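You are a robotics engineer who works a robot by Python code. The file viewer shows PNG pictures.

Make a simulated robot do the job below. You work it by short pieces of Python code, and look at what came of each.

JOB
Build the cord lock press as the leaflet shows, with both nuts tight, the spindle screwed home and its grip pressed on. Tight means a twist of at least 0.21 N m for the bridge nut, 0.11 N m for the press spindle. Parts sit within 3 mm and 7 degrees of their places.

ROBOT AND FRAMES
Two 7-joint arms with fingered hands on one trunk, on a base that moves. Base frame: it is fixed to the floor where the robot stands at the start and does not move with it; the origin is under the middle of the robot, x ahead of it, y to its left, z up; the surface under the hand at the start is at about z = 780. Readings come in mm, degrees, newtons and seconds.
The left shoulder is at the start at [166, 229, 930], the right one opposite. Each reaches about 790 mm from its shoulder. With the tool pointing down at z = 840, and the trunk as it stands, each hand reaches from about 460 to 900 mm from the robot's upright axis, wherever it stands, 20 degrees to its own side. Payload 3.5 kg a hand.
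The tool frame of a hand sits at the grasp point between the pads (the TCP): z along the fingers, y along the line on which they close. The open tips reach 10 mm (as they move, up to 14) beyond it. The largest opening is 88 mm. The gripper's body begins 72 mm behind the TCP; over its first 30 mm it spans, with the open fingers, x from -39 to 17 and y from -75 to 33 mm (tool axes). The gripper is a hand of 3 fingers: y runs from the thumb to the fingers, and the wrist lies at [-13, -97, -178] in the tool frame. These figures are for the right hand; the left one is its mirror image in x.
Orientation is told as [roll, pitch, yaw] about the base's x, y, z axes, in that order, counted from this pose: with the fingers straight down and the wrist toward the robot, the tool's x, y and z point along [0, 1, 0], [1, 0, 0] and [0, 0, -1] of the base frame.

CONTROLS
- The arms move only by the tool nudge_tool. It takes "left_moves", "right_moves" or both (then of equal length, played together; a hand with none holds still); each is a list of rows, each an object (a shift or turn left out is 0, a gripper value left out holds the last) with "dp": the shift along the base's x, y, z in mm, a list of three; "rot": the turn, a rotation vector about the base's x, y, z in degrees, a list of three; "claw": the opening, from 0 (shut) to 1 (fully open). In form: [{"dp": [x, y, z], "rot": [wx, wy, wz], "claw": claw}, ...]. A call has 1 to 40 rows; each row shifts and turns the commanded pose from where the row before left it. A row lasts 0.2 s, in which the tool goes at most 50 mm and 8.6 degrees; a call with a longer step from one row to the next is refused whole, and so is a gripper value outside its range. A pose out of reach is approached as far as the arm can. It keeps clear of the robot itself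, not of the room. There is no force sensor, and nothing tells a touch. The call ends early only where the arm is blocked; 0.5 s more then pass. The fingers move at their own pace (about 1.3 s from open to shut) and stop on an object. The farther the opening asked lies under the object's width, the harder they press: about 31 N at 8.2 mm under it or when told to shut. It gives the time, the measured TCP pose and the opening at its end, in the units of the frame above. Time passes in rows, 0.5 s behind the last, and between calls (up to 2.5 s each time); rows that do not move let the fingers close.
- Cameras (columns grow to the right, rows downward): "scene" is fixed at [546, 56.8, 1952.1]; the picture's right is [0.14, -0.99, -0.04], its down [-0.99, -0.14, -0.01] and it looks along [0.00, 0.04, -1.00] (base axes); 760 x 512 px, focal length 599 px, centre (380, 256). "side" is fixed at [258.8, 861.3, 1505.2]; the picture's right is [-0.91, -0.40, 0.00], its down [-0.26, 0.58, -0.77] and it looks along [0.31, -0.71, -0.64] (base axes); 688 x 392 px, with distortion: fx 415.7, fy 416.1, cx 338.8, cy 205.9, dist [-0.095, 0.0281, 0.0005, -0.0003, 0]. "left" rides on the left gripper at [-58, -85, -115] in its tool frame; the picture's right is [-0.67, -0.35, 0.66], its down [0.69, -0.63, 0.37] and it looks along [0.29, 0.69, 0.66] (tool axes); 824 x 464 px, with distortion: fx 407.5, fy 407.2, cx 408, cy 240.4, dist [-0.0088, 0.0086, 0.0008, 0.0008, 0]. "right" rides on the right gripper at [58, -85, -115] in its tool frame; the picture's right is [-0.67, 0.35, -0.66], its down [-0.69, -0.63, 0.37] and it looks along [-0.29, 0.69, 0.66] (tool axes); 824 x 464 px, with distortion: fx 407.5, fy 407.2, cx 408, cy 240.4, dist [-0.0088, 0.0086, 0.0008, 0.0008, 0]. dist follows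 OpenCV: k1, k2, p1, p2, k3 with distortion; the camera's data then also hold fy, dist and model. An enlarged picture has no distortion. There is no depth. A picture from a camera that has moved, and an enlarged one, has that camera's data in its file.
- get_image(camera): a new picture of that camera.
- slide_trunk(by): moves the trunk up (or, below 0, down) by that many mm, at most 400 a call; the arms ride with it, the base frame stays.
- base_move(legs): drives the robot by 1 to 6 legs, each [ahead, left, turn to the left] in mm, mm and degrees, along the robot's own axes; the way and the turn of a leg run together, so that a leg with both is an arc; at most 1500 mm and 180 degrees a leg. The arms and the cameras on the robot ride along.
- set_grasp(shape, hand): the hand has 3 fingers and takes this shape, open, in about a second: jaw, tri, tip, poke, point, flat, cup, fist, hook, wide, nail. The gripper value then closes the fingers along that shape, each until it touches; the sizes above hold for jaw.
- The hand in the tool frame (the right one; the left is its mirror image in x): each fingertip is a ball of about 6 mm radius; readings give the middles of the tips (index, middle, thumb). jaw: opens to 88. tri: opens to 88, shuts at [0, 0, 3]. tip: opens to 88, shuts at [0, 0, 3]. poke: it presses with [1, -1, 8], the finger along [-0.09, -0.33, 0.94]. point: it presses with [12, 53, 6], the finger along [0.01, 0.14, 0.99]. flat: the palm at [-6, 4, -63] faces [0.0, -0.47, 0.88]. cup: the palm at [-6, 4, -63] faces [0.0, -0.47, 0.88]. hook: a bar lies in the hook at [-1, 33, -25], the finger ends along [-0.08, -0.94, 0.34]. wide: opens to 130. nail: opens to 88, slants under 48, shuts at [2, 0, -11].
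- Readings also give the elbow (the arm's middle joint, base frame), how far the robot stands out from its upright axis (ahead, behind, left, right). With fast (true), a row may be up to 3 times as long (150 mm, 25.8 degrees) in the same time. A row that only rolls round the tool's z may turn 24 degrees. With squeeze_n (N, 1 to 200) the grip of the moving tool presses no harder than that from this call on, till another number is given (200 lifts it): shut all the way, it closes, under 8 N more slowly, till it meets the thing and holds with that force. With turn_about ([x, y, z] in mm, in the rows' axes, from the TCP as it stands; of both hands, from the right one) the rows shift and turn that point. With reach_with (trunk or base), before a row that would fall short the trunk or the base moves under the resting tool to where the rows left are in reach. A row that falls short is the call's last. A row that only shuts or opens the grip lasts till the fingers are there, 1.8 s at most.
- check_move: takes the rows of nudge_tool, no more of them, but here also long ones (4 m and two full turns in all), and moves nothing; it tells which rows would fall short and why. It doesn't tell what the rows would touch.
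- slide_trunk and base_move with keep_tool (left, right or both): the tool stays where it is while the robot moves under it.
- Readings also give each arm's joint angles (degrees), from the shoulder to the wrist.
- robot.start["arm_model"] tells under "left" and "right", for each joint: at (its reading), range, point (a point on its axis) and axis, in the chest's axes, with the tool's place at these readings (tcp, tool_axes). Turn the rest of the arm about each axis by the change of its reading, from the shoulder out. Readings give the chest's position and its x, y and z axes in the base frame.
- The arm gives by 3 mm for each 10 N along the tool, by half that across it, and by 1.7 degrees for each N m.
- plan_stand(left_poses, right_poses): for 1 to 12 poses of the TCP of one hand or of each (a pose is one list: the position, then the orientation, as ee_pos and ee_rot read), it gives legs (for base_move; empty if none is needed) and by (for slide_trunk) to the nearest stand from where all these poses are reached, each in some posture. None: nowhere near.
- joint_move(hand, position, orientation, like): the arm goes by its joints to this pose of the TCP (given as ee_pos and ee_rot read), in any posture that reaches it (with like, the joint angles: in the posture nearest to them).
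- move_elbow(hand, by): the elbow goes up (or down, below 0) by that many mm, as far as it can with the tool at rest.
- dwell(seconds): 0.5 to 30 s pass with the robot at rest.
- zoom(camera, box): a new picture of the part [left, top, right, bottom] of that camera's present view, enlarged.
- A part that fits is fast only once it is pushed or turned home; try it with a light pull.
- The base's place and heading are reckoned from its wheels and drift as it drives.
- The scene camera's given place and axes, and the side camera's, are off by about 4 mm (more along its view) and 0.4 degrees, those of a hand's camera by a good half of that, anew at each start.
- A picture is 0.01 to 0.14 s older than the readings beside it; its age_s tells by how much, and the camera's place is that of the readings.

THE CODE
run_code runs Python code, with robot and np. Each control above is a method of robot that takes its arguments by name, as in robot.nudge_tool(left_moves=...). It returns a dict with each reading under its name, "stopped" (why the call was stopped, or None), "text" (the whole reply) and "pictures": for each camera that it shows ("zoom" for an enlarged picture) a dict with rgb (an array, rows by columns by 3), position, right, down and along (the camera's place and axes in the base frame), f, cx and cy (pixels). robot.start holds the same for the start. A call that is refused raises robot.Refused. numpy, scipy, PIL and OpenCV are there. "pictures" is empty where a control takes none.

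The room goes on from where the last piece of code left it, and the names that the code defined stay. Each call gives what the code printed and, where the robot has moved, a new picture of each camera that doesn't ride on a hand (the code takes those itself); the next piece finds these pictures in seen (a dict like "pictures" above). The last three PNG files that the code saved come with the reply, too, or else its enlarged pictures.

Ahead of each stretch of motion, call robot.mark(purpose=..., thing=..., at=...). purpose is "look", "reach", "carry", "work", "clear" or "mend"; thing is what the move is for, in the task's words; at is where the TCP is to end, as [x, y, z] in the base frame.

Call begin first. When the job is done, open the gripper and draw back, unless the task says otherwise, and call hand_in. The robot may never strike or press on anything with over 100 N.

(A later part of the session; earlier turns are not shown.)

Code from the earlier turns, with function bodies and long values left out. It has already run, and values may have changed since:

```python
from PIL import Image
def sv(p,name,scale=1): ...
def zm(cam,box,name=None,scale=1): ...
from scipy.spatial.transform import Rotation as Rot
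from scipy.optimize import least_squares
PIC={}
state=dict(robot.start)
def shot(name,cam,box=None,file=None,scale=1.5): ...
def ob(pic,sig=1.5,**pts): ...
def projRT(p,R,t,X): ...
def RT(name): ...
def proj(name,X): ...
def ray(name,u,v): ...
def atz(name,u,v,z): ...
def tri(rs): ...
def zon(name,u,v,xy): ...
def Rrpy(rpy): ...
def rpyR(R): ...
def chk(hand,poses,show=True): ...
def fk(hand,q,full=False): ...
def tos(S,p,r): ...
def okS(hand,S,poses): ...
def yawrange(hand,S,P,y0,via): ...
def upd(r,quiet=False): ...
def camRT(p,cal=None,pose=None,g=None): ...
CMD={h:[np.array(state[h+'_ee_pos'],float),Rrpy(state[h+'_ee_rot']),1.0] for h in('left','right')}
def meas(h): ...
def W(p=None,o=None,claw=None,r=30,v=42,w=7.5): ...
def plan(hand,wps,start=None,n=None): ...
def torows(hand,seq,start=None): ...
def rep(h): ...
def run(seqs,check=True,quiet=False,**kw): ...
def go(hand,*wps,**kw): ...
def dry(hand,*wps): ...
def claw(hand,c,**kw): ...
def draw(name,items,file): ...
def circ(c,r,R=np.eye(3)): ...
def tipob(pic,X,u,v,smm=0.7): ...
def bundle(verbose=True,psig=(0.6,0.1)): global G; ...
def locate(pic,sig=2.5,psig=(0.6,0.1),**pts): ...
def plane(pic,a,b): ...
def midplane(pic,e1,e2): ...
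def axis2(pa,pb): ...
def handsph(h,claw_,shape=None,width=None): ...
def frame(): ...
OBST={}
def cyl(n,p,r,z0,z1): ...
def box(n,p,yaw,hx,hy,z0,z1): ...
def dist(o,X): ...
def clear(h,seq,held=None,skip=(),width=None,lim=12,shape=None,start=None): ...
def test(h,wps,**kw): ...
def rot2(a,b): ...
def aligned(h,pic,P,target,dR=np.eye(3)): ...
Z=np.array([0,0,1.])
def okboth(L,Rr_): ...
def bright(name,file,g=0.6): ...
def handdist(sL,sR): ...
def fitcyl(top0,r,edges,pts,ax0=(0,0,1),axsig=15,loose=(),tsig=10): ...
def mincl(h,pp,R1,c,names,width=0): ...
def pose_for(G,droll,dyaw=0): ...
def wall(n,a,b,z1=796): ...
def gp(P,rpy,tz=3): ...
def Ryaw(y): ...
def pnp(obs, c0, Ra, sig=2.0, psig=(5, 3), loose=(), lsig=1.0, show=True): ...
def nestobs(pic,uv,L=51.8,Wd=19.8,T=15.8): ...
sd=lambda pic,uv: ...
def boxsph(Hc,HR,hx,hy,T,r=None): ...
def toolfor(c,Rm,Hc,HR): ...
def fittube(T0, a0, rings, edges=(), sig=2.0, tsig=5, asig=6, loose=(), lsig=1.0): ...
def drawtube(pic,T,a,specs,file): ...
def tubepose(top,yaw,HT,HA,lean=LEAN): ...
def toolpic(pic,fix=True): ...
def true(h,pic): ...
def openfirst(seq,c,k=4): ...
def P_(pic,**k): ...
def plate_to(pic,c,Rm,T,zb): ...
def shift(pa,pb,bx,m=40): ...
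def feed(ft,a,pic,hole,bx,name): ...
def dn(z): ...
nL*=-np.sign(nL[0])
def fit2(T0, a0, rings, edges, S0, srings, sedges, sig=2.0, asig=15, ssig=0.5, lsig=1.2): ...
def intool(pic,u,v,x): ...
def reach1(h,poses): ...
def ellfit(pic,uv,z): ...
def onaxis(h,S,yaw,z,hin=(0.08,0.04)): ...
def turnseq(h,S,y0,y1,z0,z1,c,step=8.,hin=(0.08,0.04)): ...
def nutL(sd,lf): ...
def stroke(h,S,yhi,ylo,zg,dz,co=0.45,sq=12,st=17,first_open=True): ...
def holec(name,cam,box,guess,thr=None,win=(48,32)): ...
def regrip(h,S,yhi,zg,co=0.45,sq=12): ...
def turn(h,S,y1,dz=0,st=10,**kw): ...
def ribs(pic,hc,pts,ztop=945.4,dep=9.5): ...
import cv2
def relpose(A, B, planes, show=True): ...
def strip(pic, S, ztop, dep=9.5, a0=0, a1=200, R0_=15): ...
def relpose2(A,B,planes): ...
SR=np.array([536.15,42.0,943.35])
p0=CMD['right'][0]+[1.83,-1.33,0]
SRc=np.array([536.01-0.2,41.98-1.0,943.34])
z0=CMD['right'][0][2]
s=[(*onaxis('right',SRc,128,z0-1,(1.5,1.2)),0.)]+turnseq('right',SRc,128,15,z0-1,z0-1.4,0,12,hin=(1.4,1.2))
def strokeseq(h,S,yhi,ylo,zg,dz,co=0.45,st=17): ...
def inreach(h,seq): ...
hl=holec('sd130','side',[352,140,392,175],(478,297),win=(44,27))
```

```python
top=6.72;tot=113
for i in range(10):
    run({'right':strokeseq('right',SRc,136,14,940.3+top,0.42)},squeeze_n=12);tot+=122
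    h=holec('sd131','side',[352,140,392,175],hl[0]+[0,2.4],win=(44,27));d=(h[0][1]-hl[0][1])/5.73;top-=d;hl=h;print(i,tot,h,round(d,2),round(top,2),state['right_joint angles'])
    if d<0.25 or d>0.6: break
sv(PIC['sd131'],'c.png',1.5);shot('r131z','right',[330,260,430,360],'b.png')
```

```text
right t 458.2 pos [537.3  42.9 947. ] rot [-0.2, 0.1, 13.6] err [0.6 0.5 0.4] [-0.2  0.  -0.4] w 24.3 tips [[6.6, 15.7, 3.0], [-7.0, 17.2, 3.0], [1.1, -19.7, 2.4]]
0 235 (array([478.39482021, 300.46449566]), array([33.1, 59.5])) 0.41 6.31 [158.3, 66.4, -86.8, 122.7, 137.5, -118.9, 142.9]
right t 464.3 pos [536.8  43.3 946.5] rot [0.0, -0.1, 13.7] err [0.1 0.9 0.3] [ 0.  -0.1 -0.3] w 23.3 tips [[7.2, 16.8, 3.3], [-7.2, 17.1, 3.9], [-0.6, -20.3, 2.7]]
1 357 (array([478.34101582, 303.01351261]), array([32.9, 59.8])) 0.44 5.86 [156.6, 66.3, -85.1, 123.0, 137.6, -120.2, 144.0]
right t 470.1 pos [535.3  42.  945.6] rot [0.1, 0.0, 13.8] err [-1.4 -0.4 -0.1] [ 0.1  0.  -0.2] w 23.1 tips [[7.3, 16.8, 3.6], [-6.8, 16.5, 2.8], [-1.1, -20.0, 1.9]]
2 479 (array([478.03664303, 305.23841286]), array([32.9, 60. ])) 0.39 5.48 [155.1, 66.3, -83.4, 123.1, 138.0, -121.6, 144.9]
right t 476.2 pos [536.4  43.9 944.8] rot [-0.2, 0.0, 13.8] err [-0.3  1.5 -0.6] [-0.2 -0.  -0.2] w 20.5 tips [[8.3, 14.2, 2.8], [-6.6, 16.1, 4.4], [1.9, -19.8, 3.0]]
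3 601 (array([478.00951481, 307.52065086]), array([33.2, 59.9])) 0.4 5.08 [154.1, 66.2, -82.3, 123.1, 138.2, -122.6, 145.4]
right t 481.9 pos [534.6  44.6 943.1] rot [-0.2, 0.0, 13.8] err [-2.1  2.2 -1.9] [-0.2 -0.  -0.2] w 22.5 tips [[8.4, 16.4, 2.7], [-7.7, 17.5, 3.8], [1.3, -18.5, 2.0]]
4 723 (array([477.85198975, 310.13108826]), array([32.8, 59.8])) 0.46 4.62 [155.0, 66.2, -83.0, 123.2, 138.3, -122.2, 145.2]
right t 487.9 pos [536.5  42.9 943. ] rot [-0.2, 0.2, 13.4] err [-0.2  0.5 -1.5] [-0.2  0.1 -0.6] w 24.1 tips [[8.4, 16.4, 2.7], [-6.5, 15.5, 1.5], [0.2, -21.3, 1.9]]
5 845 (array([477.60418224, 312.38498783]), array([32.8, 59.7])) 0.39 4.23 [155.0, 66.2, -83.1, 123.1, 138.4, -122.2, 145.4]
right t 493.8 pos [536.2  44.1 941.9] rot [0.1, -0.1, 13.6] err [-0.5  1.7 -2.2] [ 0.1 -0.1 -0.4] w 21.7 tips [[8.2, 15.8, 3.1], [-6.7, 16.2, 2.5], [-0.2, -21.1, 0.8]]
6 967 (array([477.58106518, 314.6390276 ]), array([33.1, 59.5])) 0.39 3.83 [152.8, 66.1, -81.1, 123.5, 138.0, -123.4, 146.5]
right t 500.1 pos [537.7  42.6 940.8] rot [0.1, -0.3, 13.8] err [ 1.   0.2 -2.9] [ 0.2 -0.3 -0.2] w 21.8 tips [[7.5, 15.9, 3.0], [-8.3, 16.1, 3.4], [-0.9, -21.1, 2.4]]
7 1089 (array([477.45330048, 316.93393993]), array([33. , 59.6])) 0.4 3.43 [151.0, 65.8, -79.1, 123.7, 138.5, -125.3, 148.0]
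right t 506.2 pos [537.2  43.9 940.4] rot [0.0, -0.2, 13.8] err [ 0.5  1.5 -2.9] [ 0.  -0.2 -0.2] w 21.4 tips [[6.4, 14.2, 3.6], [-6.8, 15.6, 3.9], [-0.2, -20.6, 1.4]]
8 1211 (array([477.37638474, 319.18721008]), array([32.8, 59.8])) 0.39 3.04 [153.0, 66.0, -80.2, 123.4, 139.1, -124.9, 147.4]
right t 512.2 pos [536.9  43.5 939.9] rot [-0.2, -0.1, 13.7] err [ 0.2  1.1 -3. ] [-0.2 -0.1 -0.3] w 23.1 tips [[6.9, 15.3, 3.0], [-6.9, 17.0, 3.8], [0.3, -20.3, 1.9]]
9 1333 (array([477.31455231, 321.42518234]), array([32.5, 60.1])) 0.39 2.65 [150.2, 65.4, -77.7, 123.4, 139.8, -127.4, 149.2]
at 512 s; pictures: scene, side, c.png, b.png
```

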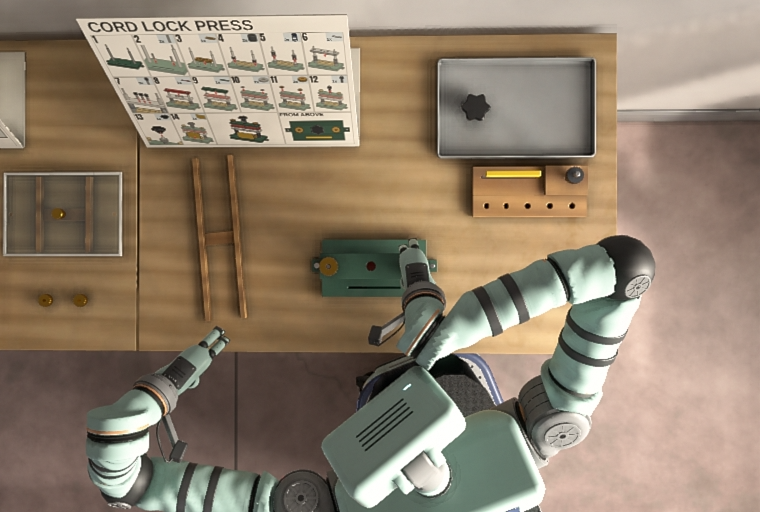

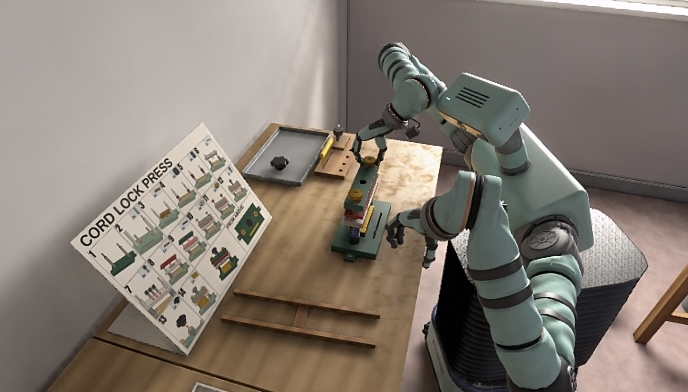

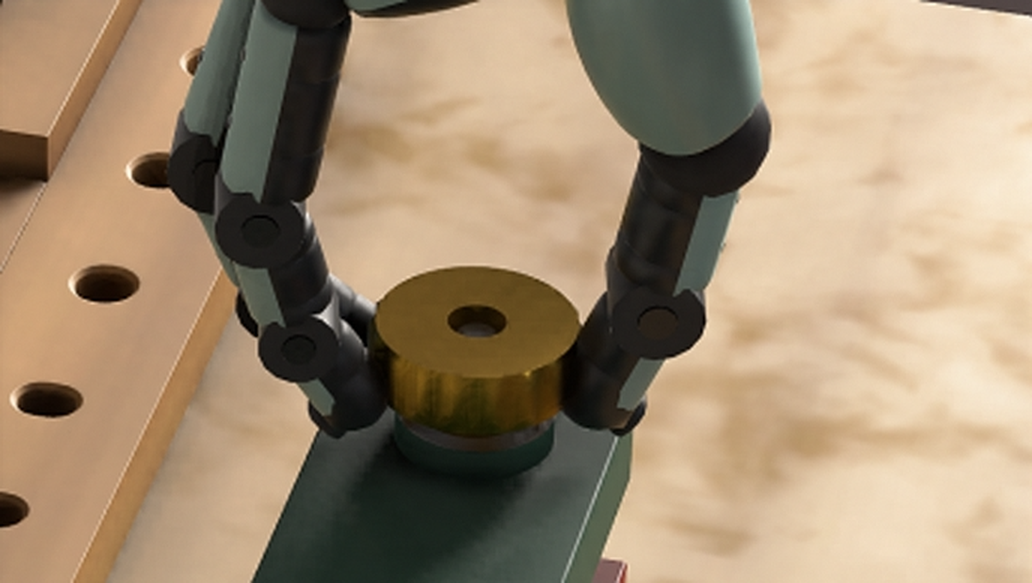

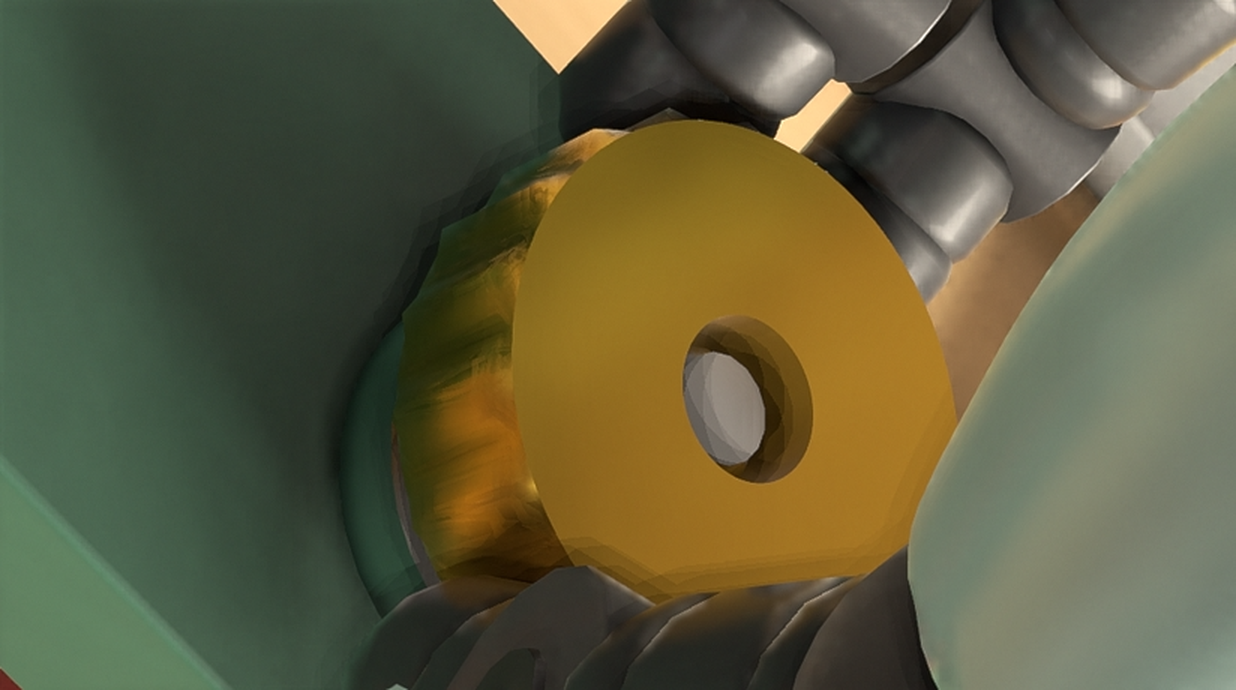

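```python
CMD['right'][0]=CMD['right'][0]+[0.3,1.0,-2.5]
p,R,c=CMD['right']
run({'right':[(p,R,0.45)]+turnseq('right',SRc,14,136,p[2],940.3+top,0.45,21)})
shot('r132z','right',[330,260,430,360],'b.png');shot('sd132','side',[352,140,392,175],'c.png')
```

```text
right t 515.9 pos [532.9  41.4 942.2] rot [-0.1, 0.0, 136.1] err [-1.5 -0.5 -0.8] [ 0.1 -0.1  0.1] w 38.7 tips [[8.0, 25.9, 3.8], [-6.5, 25.6, 3.2], [0.2, -26.4, 1.7]]
at 516 s; pictures: scene, side, b.png, c.png
```

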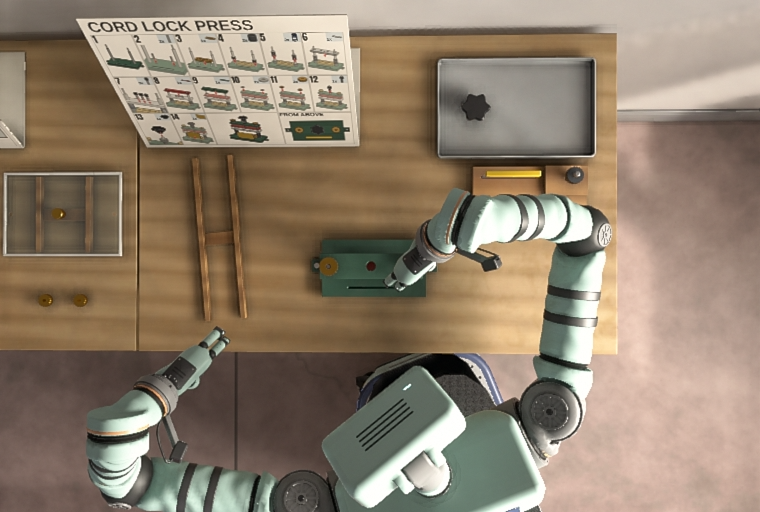

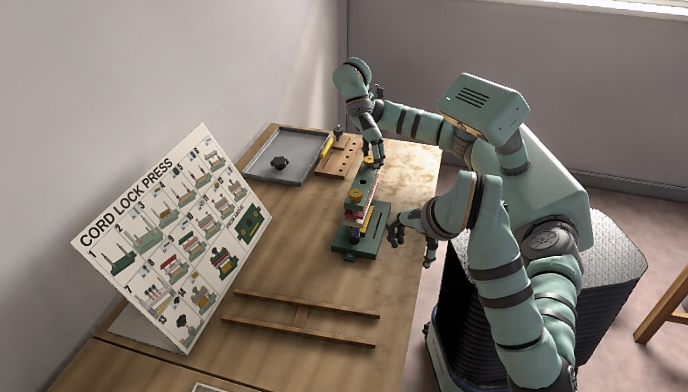

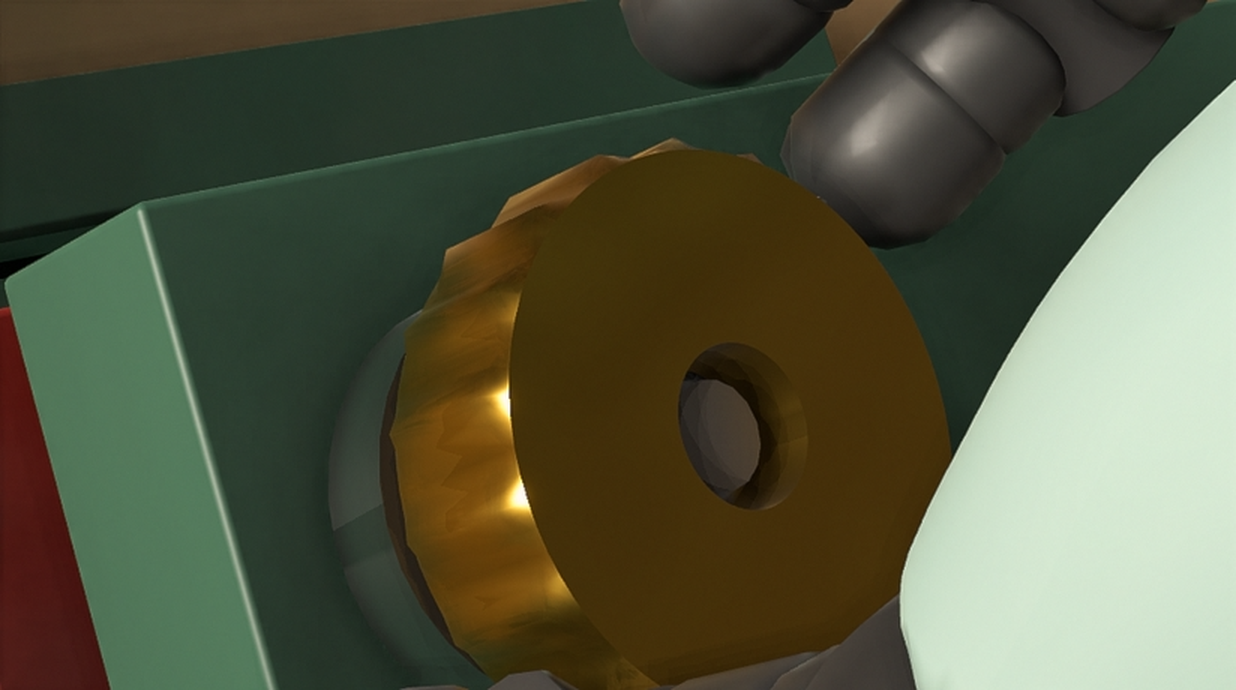

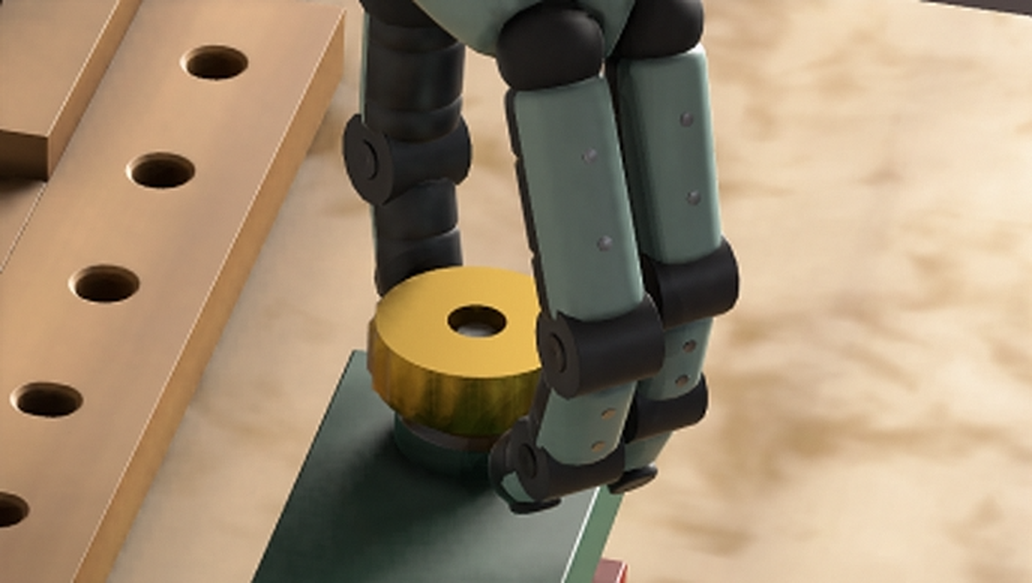

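```python
def nutin(pic,outer,hole,ztop):
    pp,RR=true('right',pic)
    T,a=fittube(pp+RR@[0,0,-3],Z,[(pic,15,0,outer),(pic,4.35,0,hole)],asig=0.5)
    return RR.T@(T-pp),RR
w,RR=nutin('r132z',[(683,150),(610,172),(545,240),(511,340),(520,460),(560,565),(620,650),(950,445),(925,330),(870,245),(790,180)],[(730,343),(695,360),(679,405),(700,475),(755,510),(793,488),(807,440),(780,368)],946)
print(w);w1_,R1_=nutin('r131z',[(688,120),(615,140),(548,208),(514,310),(523,430),(565,540),(955,405),(925,295),(870,210),(790,147)],[(735,315),(699,332),(683,378),(705,448),(760,483),(798,461),(813,412),(786,340)],946);print(w1_)
print(nutin('r115z',[(655,115),(580,135),(512,205),(476,310),(487,425),(530,530),(600,620),(700,672),(880,615),(922,470),(900,310),(840,215),(760,145)],[(700,307),(663,325),(647,370),(668,438),(725,474),(762,452),(777,403),(750,332)],946)[0])
```

```text
top [533.87  40.36 945.06] tilt xy [-0.1 -0.2] sd [0.1  0.41 0.47] [0.3 0.3] res [-0.1 -0.1 -0.   0.9 -0.7 -1.4 -0.  -0.7  2.3  0.8 -1.  -0.1  0.5  0.6  0.5  1.2 -0.4 -0.6 -0.4] off []
[-2.4738847   0.05830258 -3.27416899]
top [535.74  41.28 946.13] tilt xy [-0.1  0.1] sd [0.42 0.14 0.48] [0.3 0.4] res [-0.3 -0.   0.2  0.8 -0.8 -1.3 -0.4  1.3  1.  -0.5 -0.4  0.4  0.7  0.6  1.2 -0.5 -0.3 -0.1] off []
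[-0.92951479  0.04442796 -5.32002249]
top [516.69 180.14 945.11] tilt xy [-0.1  0.8] sd [0.31 0.09 0.36] [0.3 0.3] res [ 0.1  0.  -0.4  1.4 -0.2 -1.3 -0.4 -1.6  1.9 -1.3  1.7 -0.2 -0.1 -0.1  0.2  0.8  0.9  1.8 -0.4 -0.4 -0.1] off []
[-0.12568358  0.77241573 -2.81169793]
at 516 s; pictures: none, as the robot has not moved
```

```python
def corr(seq,c136=np.array([2.0,1.7,0.6])):
    out=[]
    for p,R,c in seq:
        y=np.degrees(np.arctan2(R[1,1],R[0,1]));out.append((p+c136*(y-14)/122,R,c))
    return out
p,R,c=CMD['right']
s=corr([(p,R,c),(p,R,0.)]+turnseq('right',SRc,136,14,p[2],p[2]-0.42,0.,17))
run({'right':s},squeeze_n=12)
h=holec('sd133','side',[352,140,392,175],hl[0]+[0,2.4],win=(44,27));d=(h[0][1]-hl[0][1])/5.73;top-=d;hl=h;print(h,round(d,2),round(top,2))
sv(PIC['sd133'],'c.png',1.5);shot('r133z','right',[330,260,430,360],'b.png')
```

```text
right t 519.3 pos [537.   41.7 943.8] rot [0.1, -0.4, 13.7] err [ 0.3 -0.7  1.3] [ 0.2 -0.4 -0.3] w 20.9 tips [[8.0, 16.7, 4.0], [-8.1, 16.2, 2.4], [-1.6, -19.1, 1.8]]
(array([477.02413559, 323.45318413]), array([32.1, 60.2])) 0.35 2.3
at 519 s; pictures: scene, side, c.png, b.png
```

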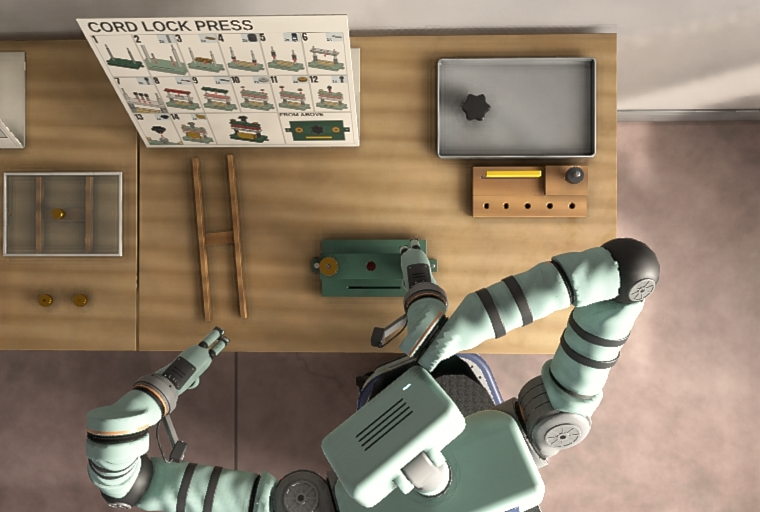

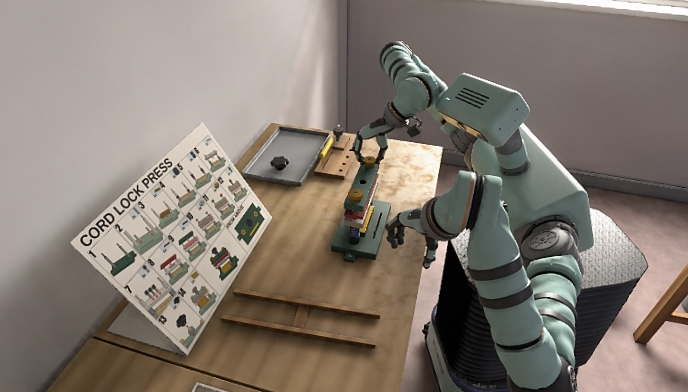

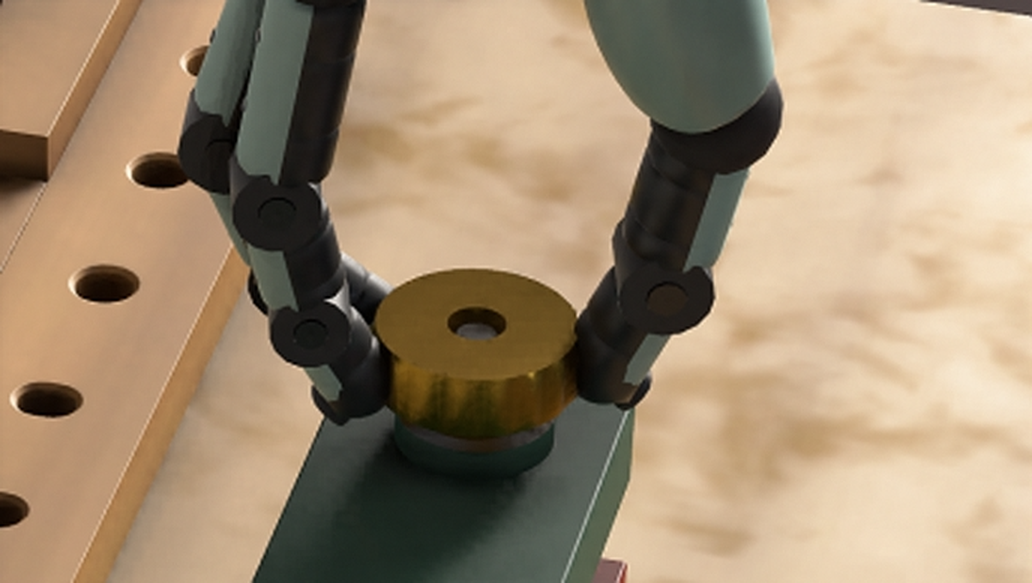

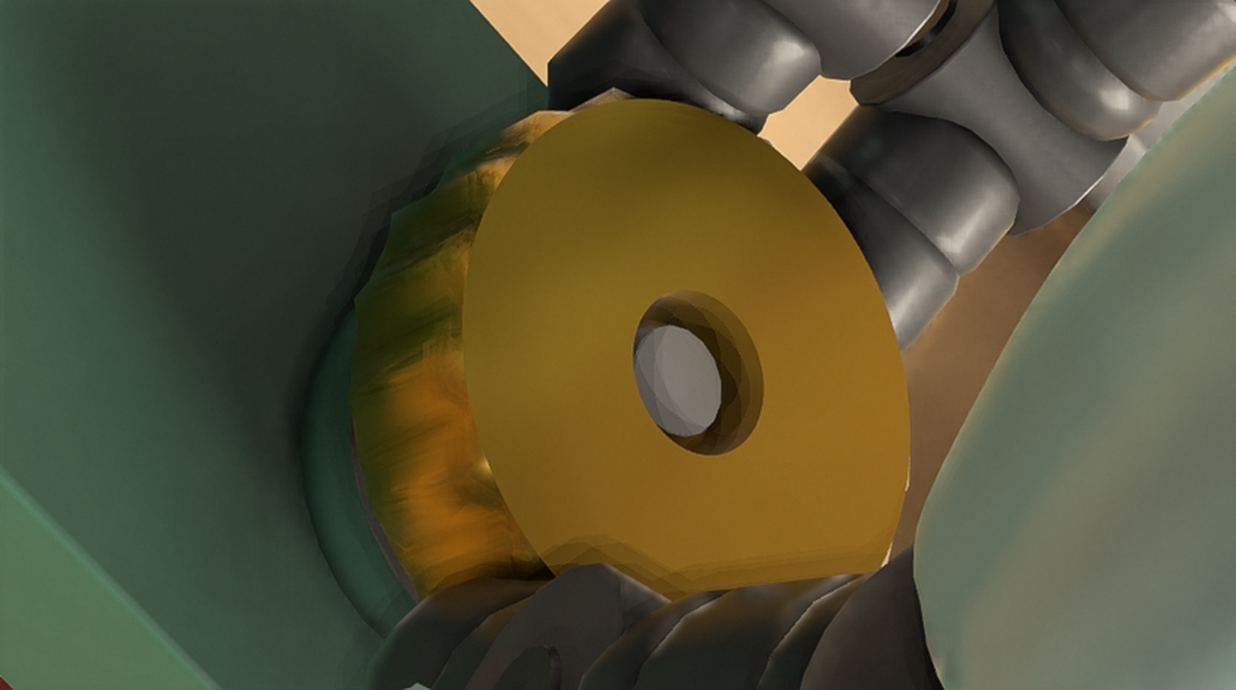

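```python
def autorel(A,B):
    # features outside the hand, depth from my box model of the scene
    g=lambda n:cv2.cvtColor(np.asarray(PIC[n]['rgb']).astype('uint8'),cv2.COLOR_RGB2GRAY)
    a,b=g(A),g(B);s=PIC[A]['scale'];b=np.clip(b.astype(float)*a.mean()/b.mean(),0,255).astype('uint8')
    m=np.full_like(a,255);cv2.fillPoly(m,[(np.array([(470,560),(490,400),(560,340),(680,260),(800,215),(960,250),(1236,340),(1236,696),(900,696),(850,580),(700,660),(560,660)])/s).astype(int)],0)
    f=cv2.goodFeaturesToTrack(a,400,0.02,5,mask=m);f2,ok,e=cv2.calcOpticalFlowPyrLK(a,b,f,None,winSize=(11,11),maxLevel=2)
    X=[];U=[];nl=np.array(nL)
    for p,q,o in zip(f[:,0],f2[:,0],ok[:,0]):
        if not o: continue
        t,d=ray(A,*((p+.5)*s));d=d/np.linalg.norm(d);ts=np.arange(60,900,2.);P=t+ts[:,None]*d
        D=np.min([dist(OBST[k],P) for k in('base','bridge','redP','silverP','nest','holder','nutL','spL','spR','guard','spindle','block')],axis=0);hit=np.where((D<2)|(P[:,2]<783))[0]
        tl=((np.array([755,174,782])-t)@nl)/(d@nl);Pl=t+tl*d
        if 0<tl<900 and Pl[2]>782 and 170<Pl[1]<620 and Pl[2]<1050 and (len(hit)==0 or tl<ts[hit[0]]): X.append(Pl)
        elif len(hit) and P[hit[0],0]>400 and P[hit[0],0]<990 and P[hit[0],1]>-300: X.append(P[hit[0]])
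        else: continue
        U.append((q-p)*s)
    X=np.array(X);U=np.array(U);pp,RR=true(PIC[A]['cam'],A);u0=proj(A,X)
    def fn(x): return ((proj(A,pp+(X-pp-x[:3])@Rot.from_rotvec(np.radians(x[3:])).as_matrix())-u0)-U).ravel()
    r=least_squares(fn,np.zeros(6),loss='cauchy',f_scale=0.3)
    print('shift',r.x[:3].round(2),'rot',r.x[3:].round(3),'n',len(X),'res',np.median(abs(r.fun)).round(2),'twist',round(-r.x[5]/1.7,3));return r.x
autorel('r120','r121');autorel('r118','r119')
zt=940.3+2.2
def twist(y0,y1,nm,st=9):
    p,R,c=CMD['right'];y=np.degrees(np.arctan2(R[1,1],R[0,1]));s=[]
    if c<0.4: s+=[(p,R,0.45)]
    if abs(y-y0)>1: s+=corr(turnseq('right',SRc,y,y0,zt,zt,0.45,21))
    q=s[-1] if s else (p,R,c)
    s+=[(q[0],q[1],0.)]+corr(turnseq('right',SRc,y0,y1,zt,zt-0.05,0.,st))
    run({'right':s},squeeze_n=31);shot(nm+'a','right',None);shot(nm+'az','right',[330,260,430,360])
    claw('right',0.45);shot(nm+'b','right',None);shot(nm+'bz','right',[330,260,430,360]);return autorel(nm+'a',nm+'b')
twist(120,80,'t1')
Image.fromarray(np.vstack([strip(n,SR,945.5,a0=80,a1=280) for n in ['r133z','t1az','t1bz']])).save('a.png');sv(PIC['t1az'],'b.png',1.5);sv(PIC['t1bz'],'c.png',1.5)
```

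```text
shift [-2.18 -3.67  0.32] rot [-0.08  -0.074 -0.659] n 88 res 0.13 twist 0.388
shift [ 0.47  4.91 -0.2 ] rot [ 0.093  0.06  -0.425] n 165 res 0.09 twist 0.25
right t 524.8 pos [535.5  42.9 943.7] rot [-0.1, -0.2, 79.6] err [-0.9 -0.8  0.9] [ 0.2 -0.1 -0.4] w 19.6 tips [[6.2, 15.9, 2.9], [-5.7, 16.6, 3.2], [-1.9, -19.0, 2.0]]
right t 526.0 pos [535.1  44.  943.1] rot [-0.1, -0.2, 79.8] err [-1.3  0.3  0.3] [ 0.2 -0.1 -0.2] w 39.3 tips [[7.1, 25.1, 4.2], [-7.6, 25.6, 3.7], [-0.4, -27.2, 2.8]]
shift [-0.71  0.3   0.34] rot [-0.212 -0.025  0.183] n 286 res 0.09 twist -0.108
at 526 s; pictures: scene, side, a.png, b.png, c.png
```

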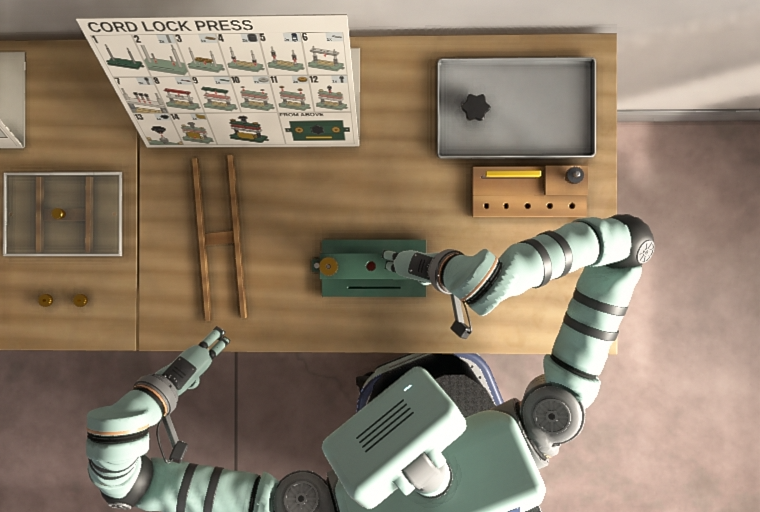

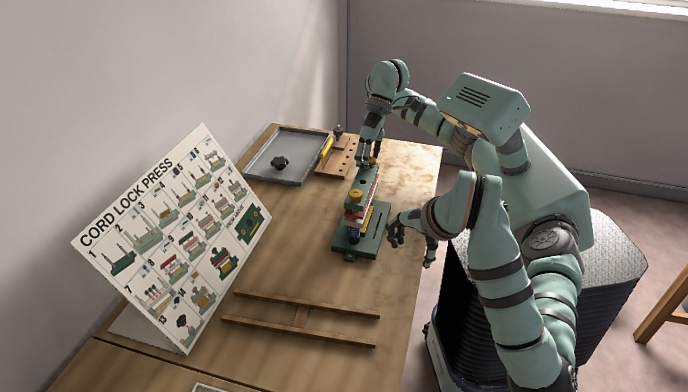

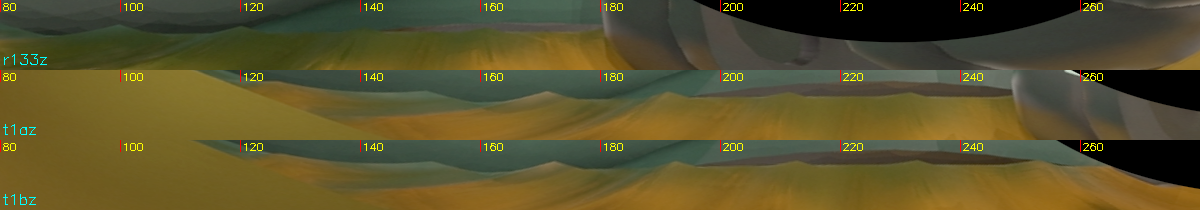

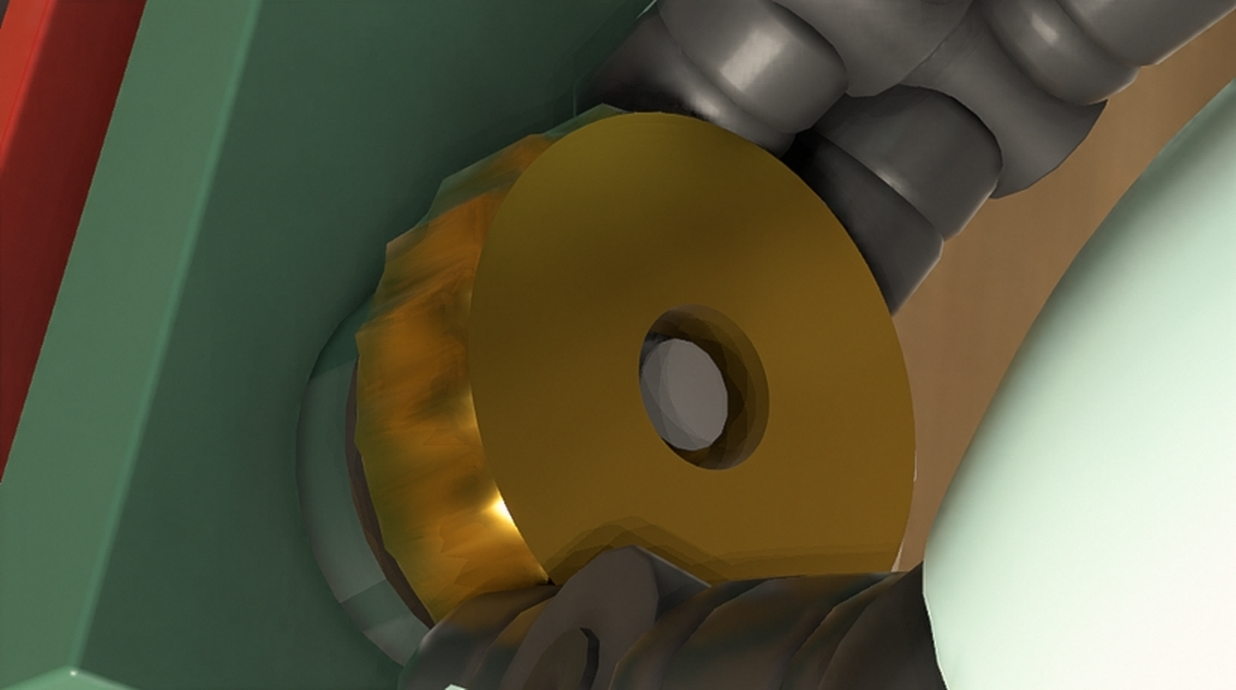

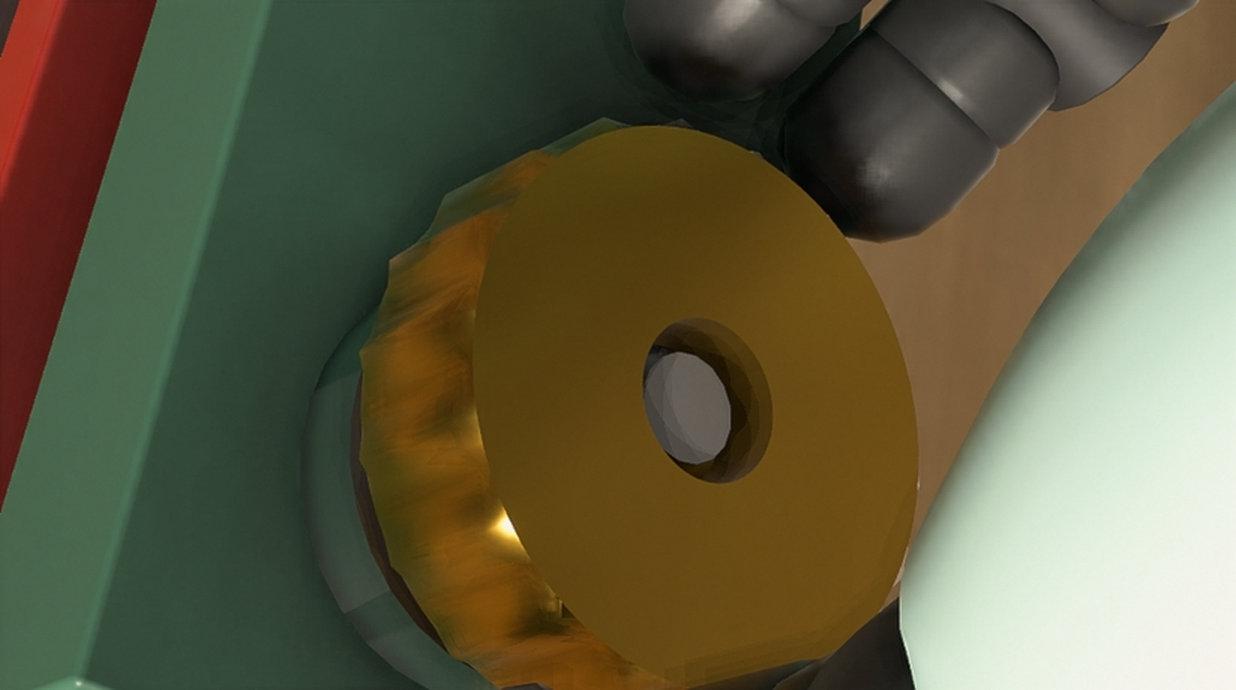

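```python
p,R,c=CMD['right']
claw('right',0,squeeze_n=31)
s=corr(turnseq('right',SRc,80,60,zt,zt-0.05,0.,9));run({'right':s+[s[-1]]*2})
shot('t2a','right',None);shot('t2az','right',[330,260,430,360],'b.png')
Image.fromarray(np.vstack([strip(n,SR,945.5,a0=80,a1=280) for n in ['t1bz','t2az']])).save('a.png')
```

```text
right t 527.5 pos [536.1  42.7 942.8] rot [-0.1, -0.2, 79.7] err [-0.3 -1.   0. ] [ 0.2 -0.1 -0.3] w 18.5 tips [[10.0, 16.8, 3.0], [-8.9, 14.8, 3.6], [-1.2, -19.2, 2.8]]
right t 529.2 pos [535.6  42.8 942.8] rot [-0.1, -0.1, 60.0] err [-0.9 -0.7  0.1] [ 0.  -0.1 -0. ] w 17.2 tips [[9.9, 14.6, 2.2], [-8.9, 14.8, 3.6], [-2.9, -18.2, 2.1]]
at 529 s; pictures: scene, side, b.png, a.png
```

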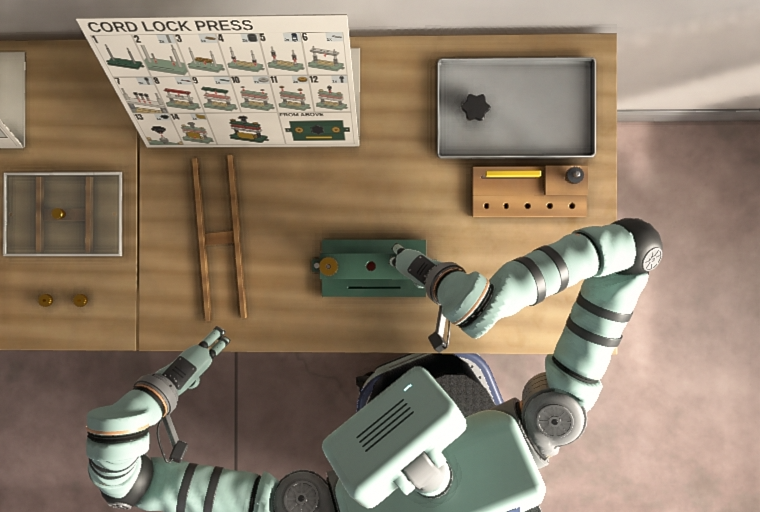

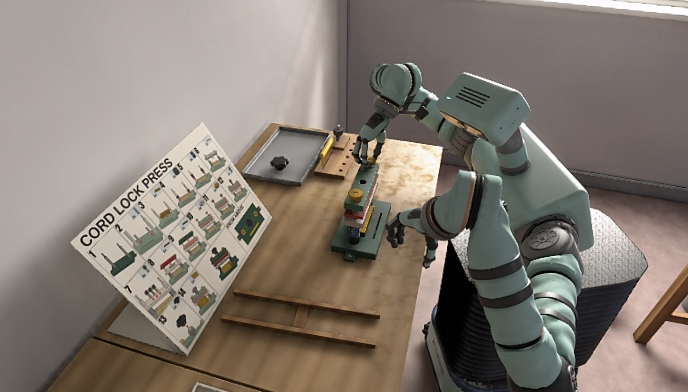

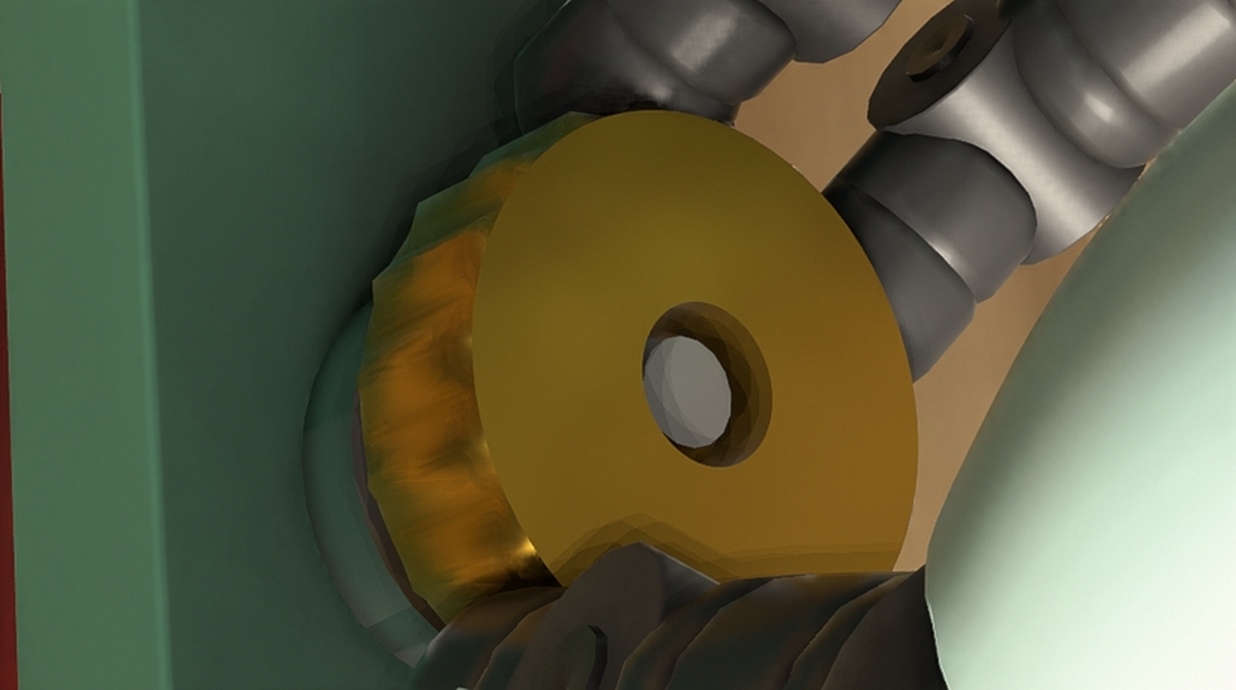

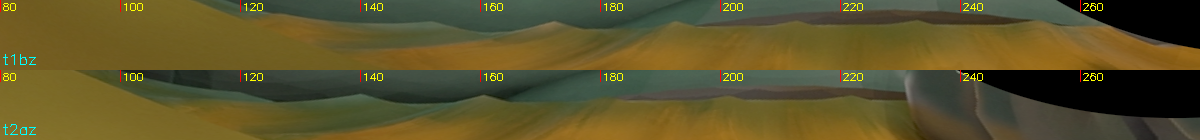

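```python
s=corr(turnseq('right',SRc,60,44,zt,zt-0.05,0.,9));run({'right':s+[s[-1]]*2})
shot('t3a','right',None);shot('t3az','right',[330,260,430,360],'b.png')
Image.fromarray(np.vstack([strip(n,SR,945.5,a0=80,a1=280) for n in ['t1bz','t2az','t3az']])).save('a.png')
```

```text
right t 530.6 pos [536.6  40.9 942.2] rot [0.0, 0.0, 44.2] err [-0.  -2.3 -0.4] [0.  0.  0.2] w 19.0 tips [[3.5, 17.2, 2.7], [-11.1, 13.9, 2.3], [-1.2, -18.1, 1.7]]
at 531 s; pictures: scene, side, b.png, a.png
```

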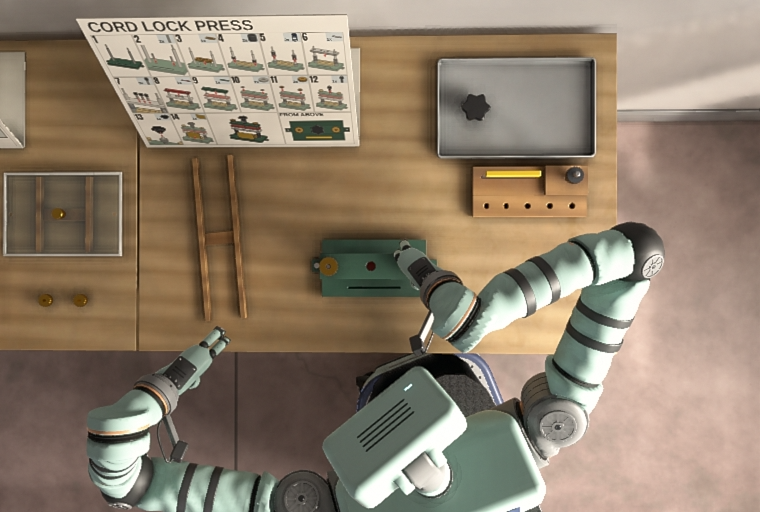

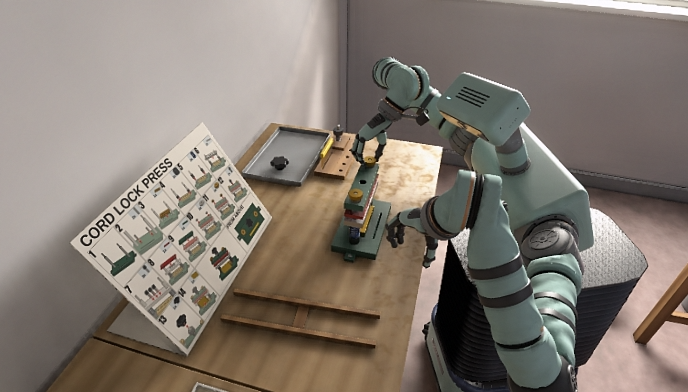

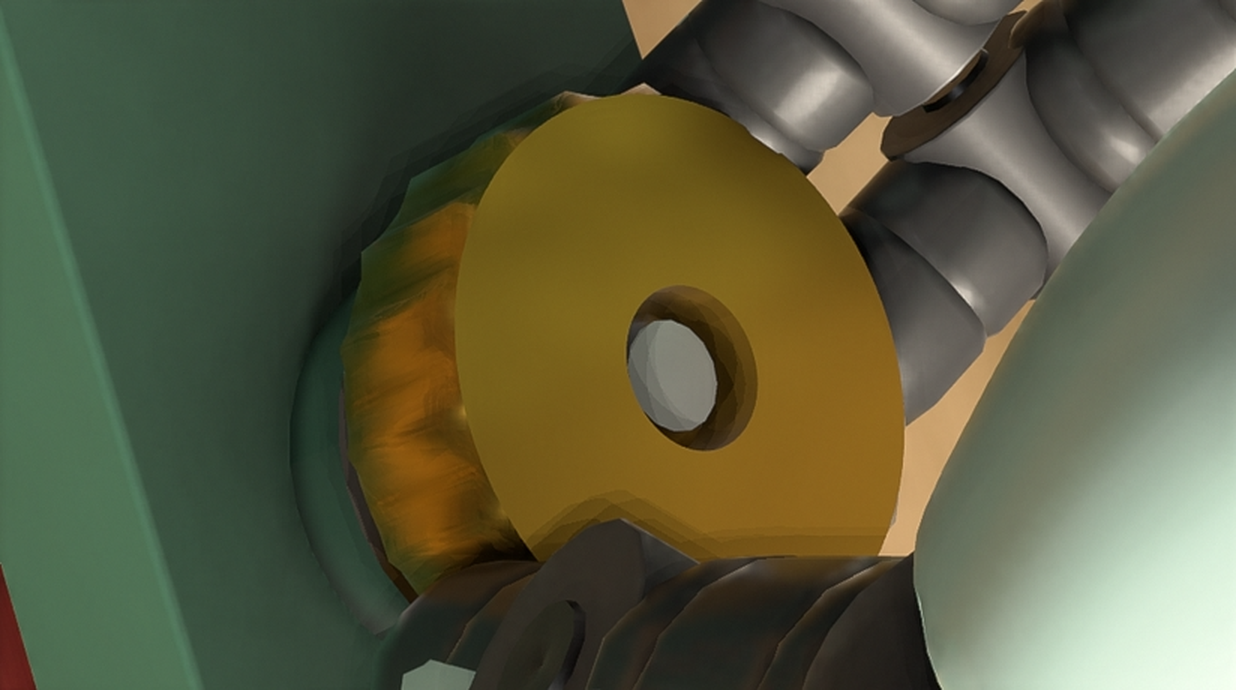

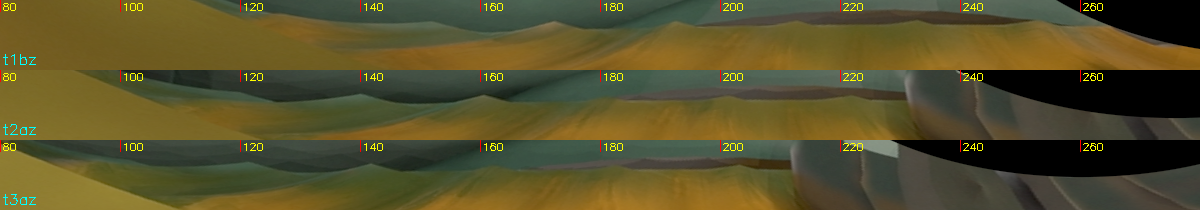

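```python
shot('t3a2','right',None);autorel('t3a','t3a2')
claw('right',0.45);shot('t3b','right',None);shot('t3bz','right',[330,260,430,360],'b.png');autorel('t3a2','t3b')
Image.fromarray(np.vstack([strip(n,SR,945.5,a0=80,a1=280) for n in ['t1bz','t2az','t3az','t3bz']])).save('a.png')
```

```text
shift [-0.  0. -0.] rot [-0.    -0.001 -0.   ] n 337 res 0.01 twist 0.0
right t 532.0 pos [534.8  43.2 943.5] rot [0.0, 0.0, 44.0] err [-1.8  0.   0.9] [0. 0. 0.] w 39.6 tips [[6.9, 26.4, 4.2], [-8.0, 26.2, 2.0], [0.0, -27.3, 1.6]]
shift [-1.26  0.84  0.36] rot [-0.027  0.008 -0.223] n 333 res 0.03 twist 0.131
at 532 s; pictures: scene, side, b.png, a.png
```

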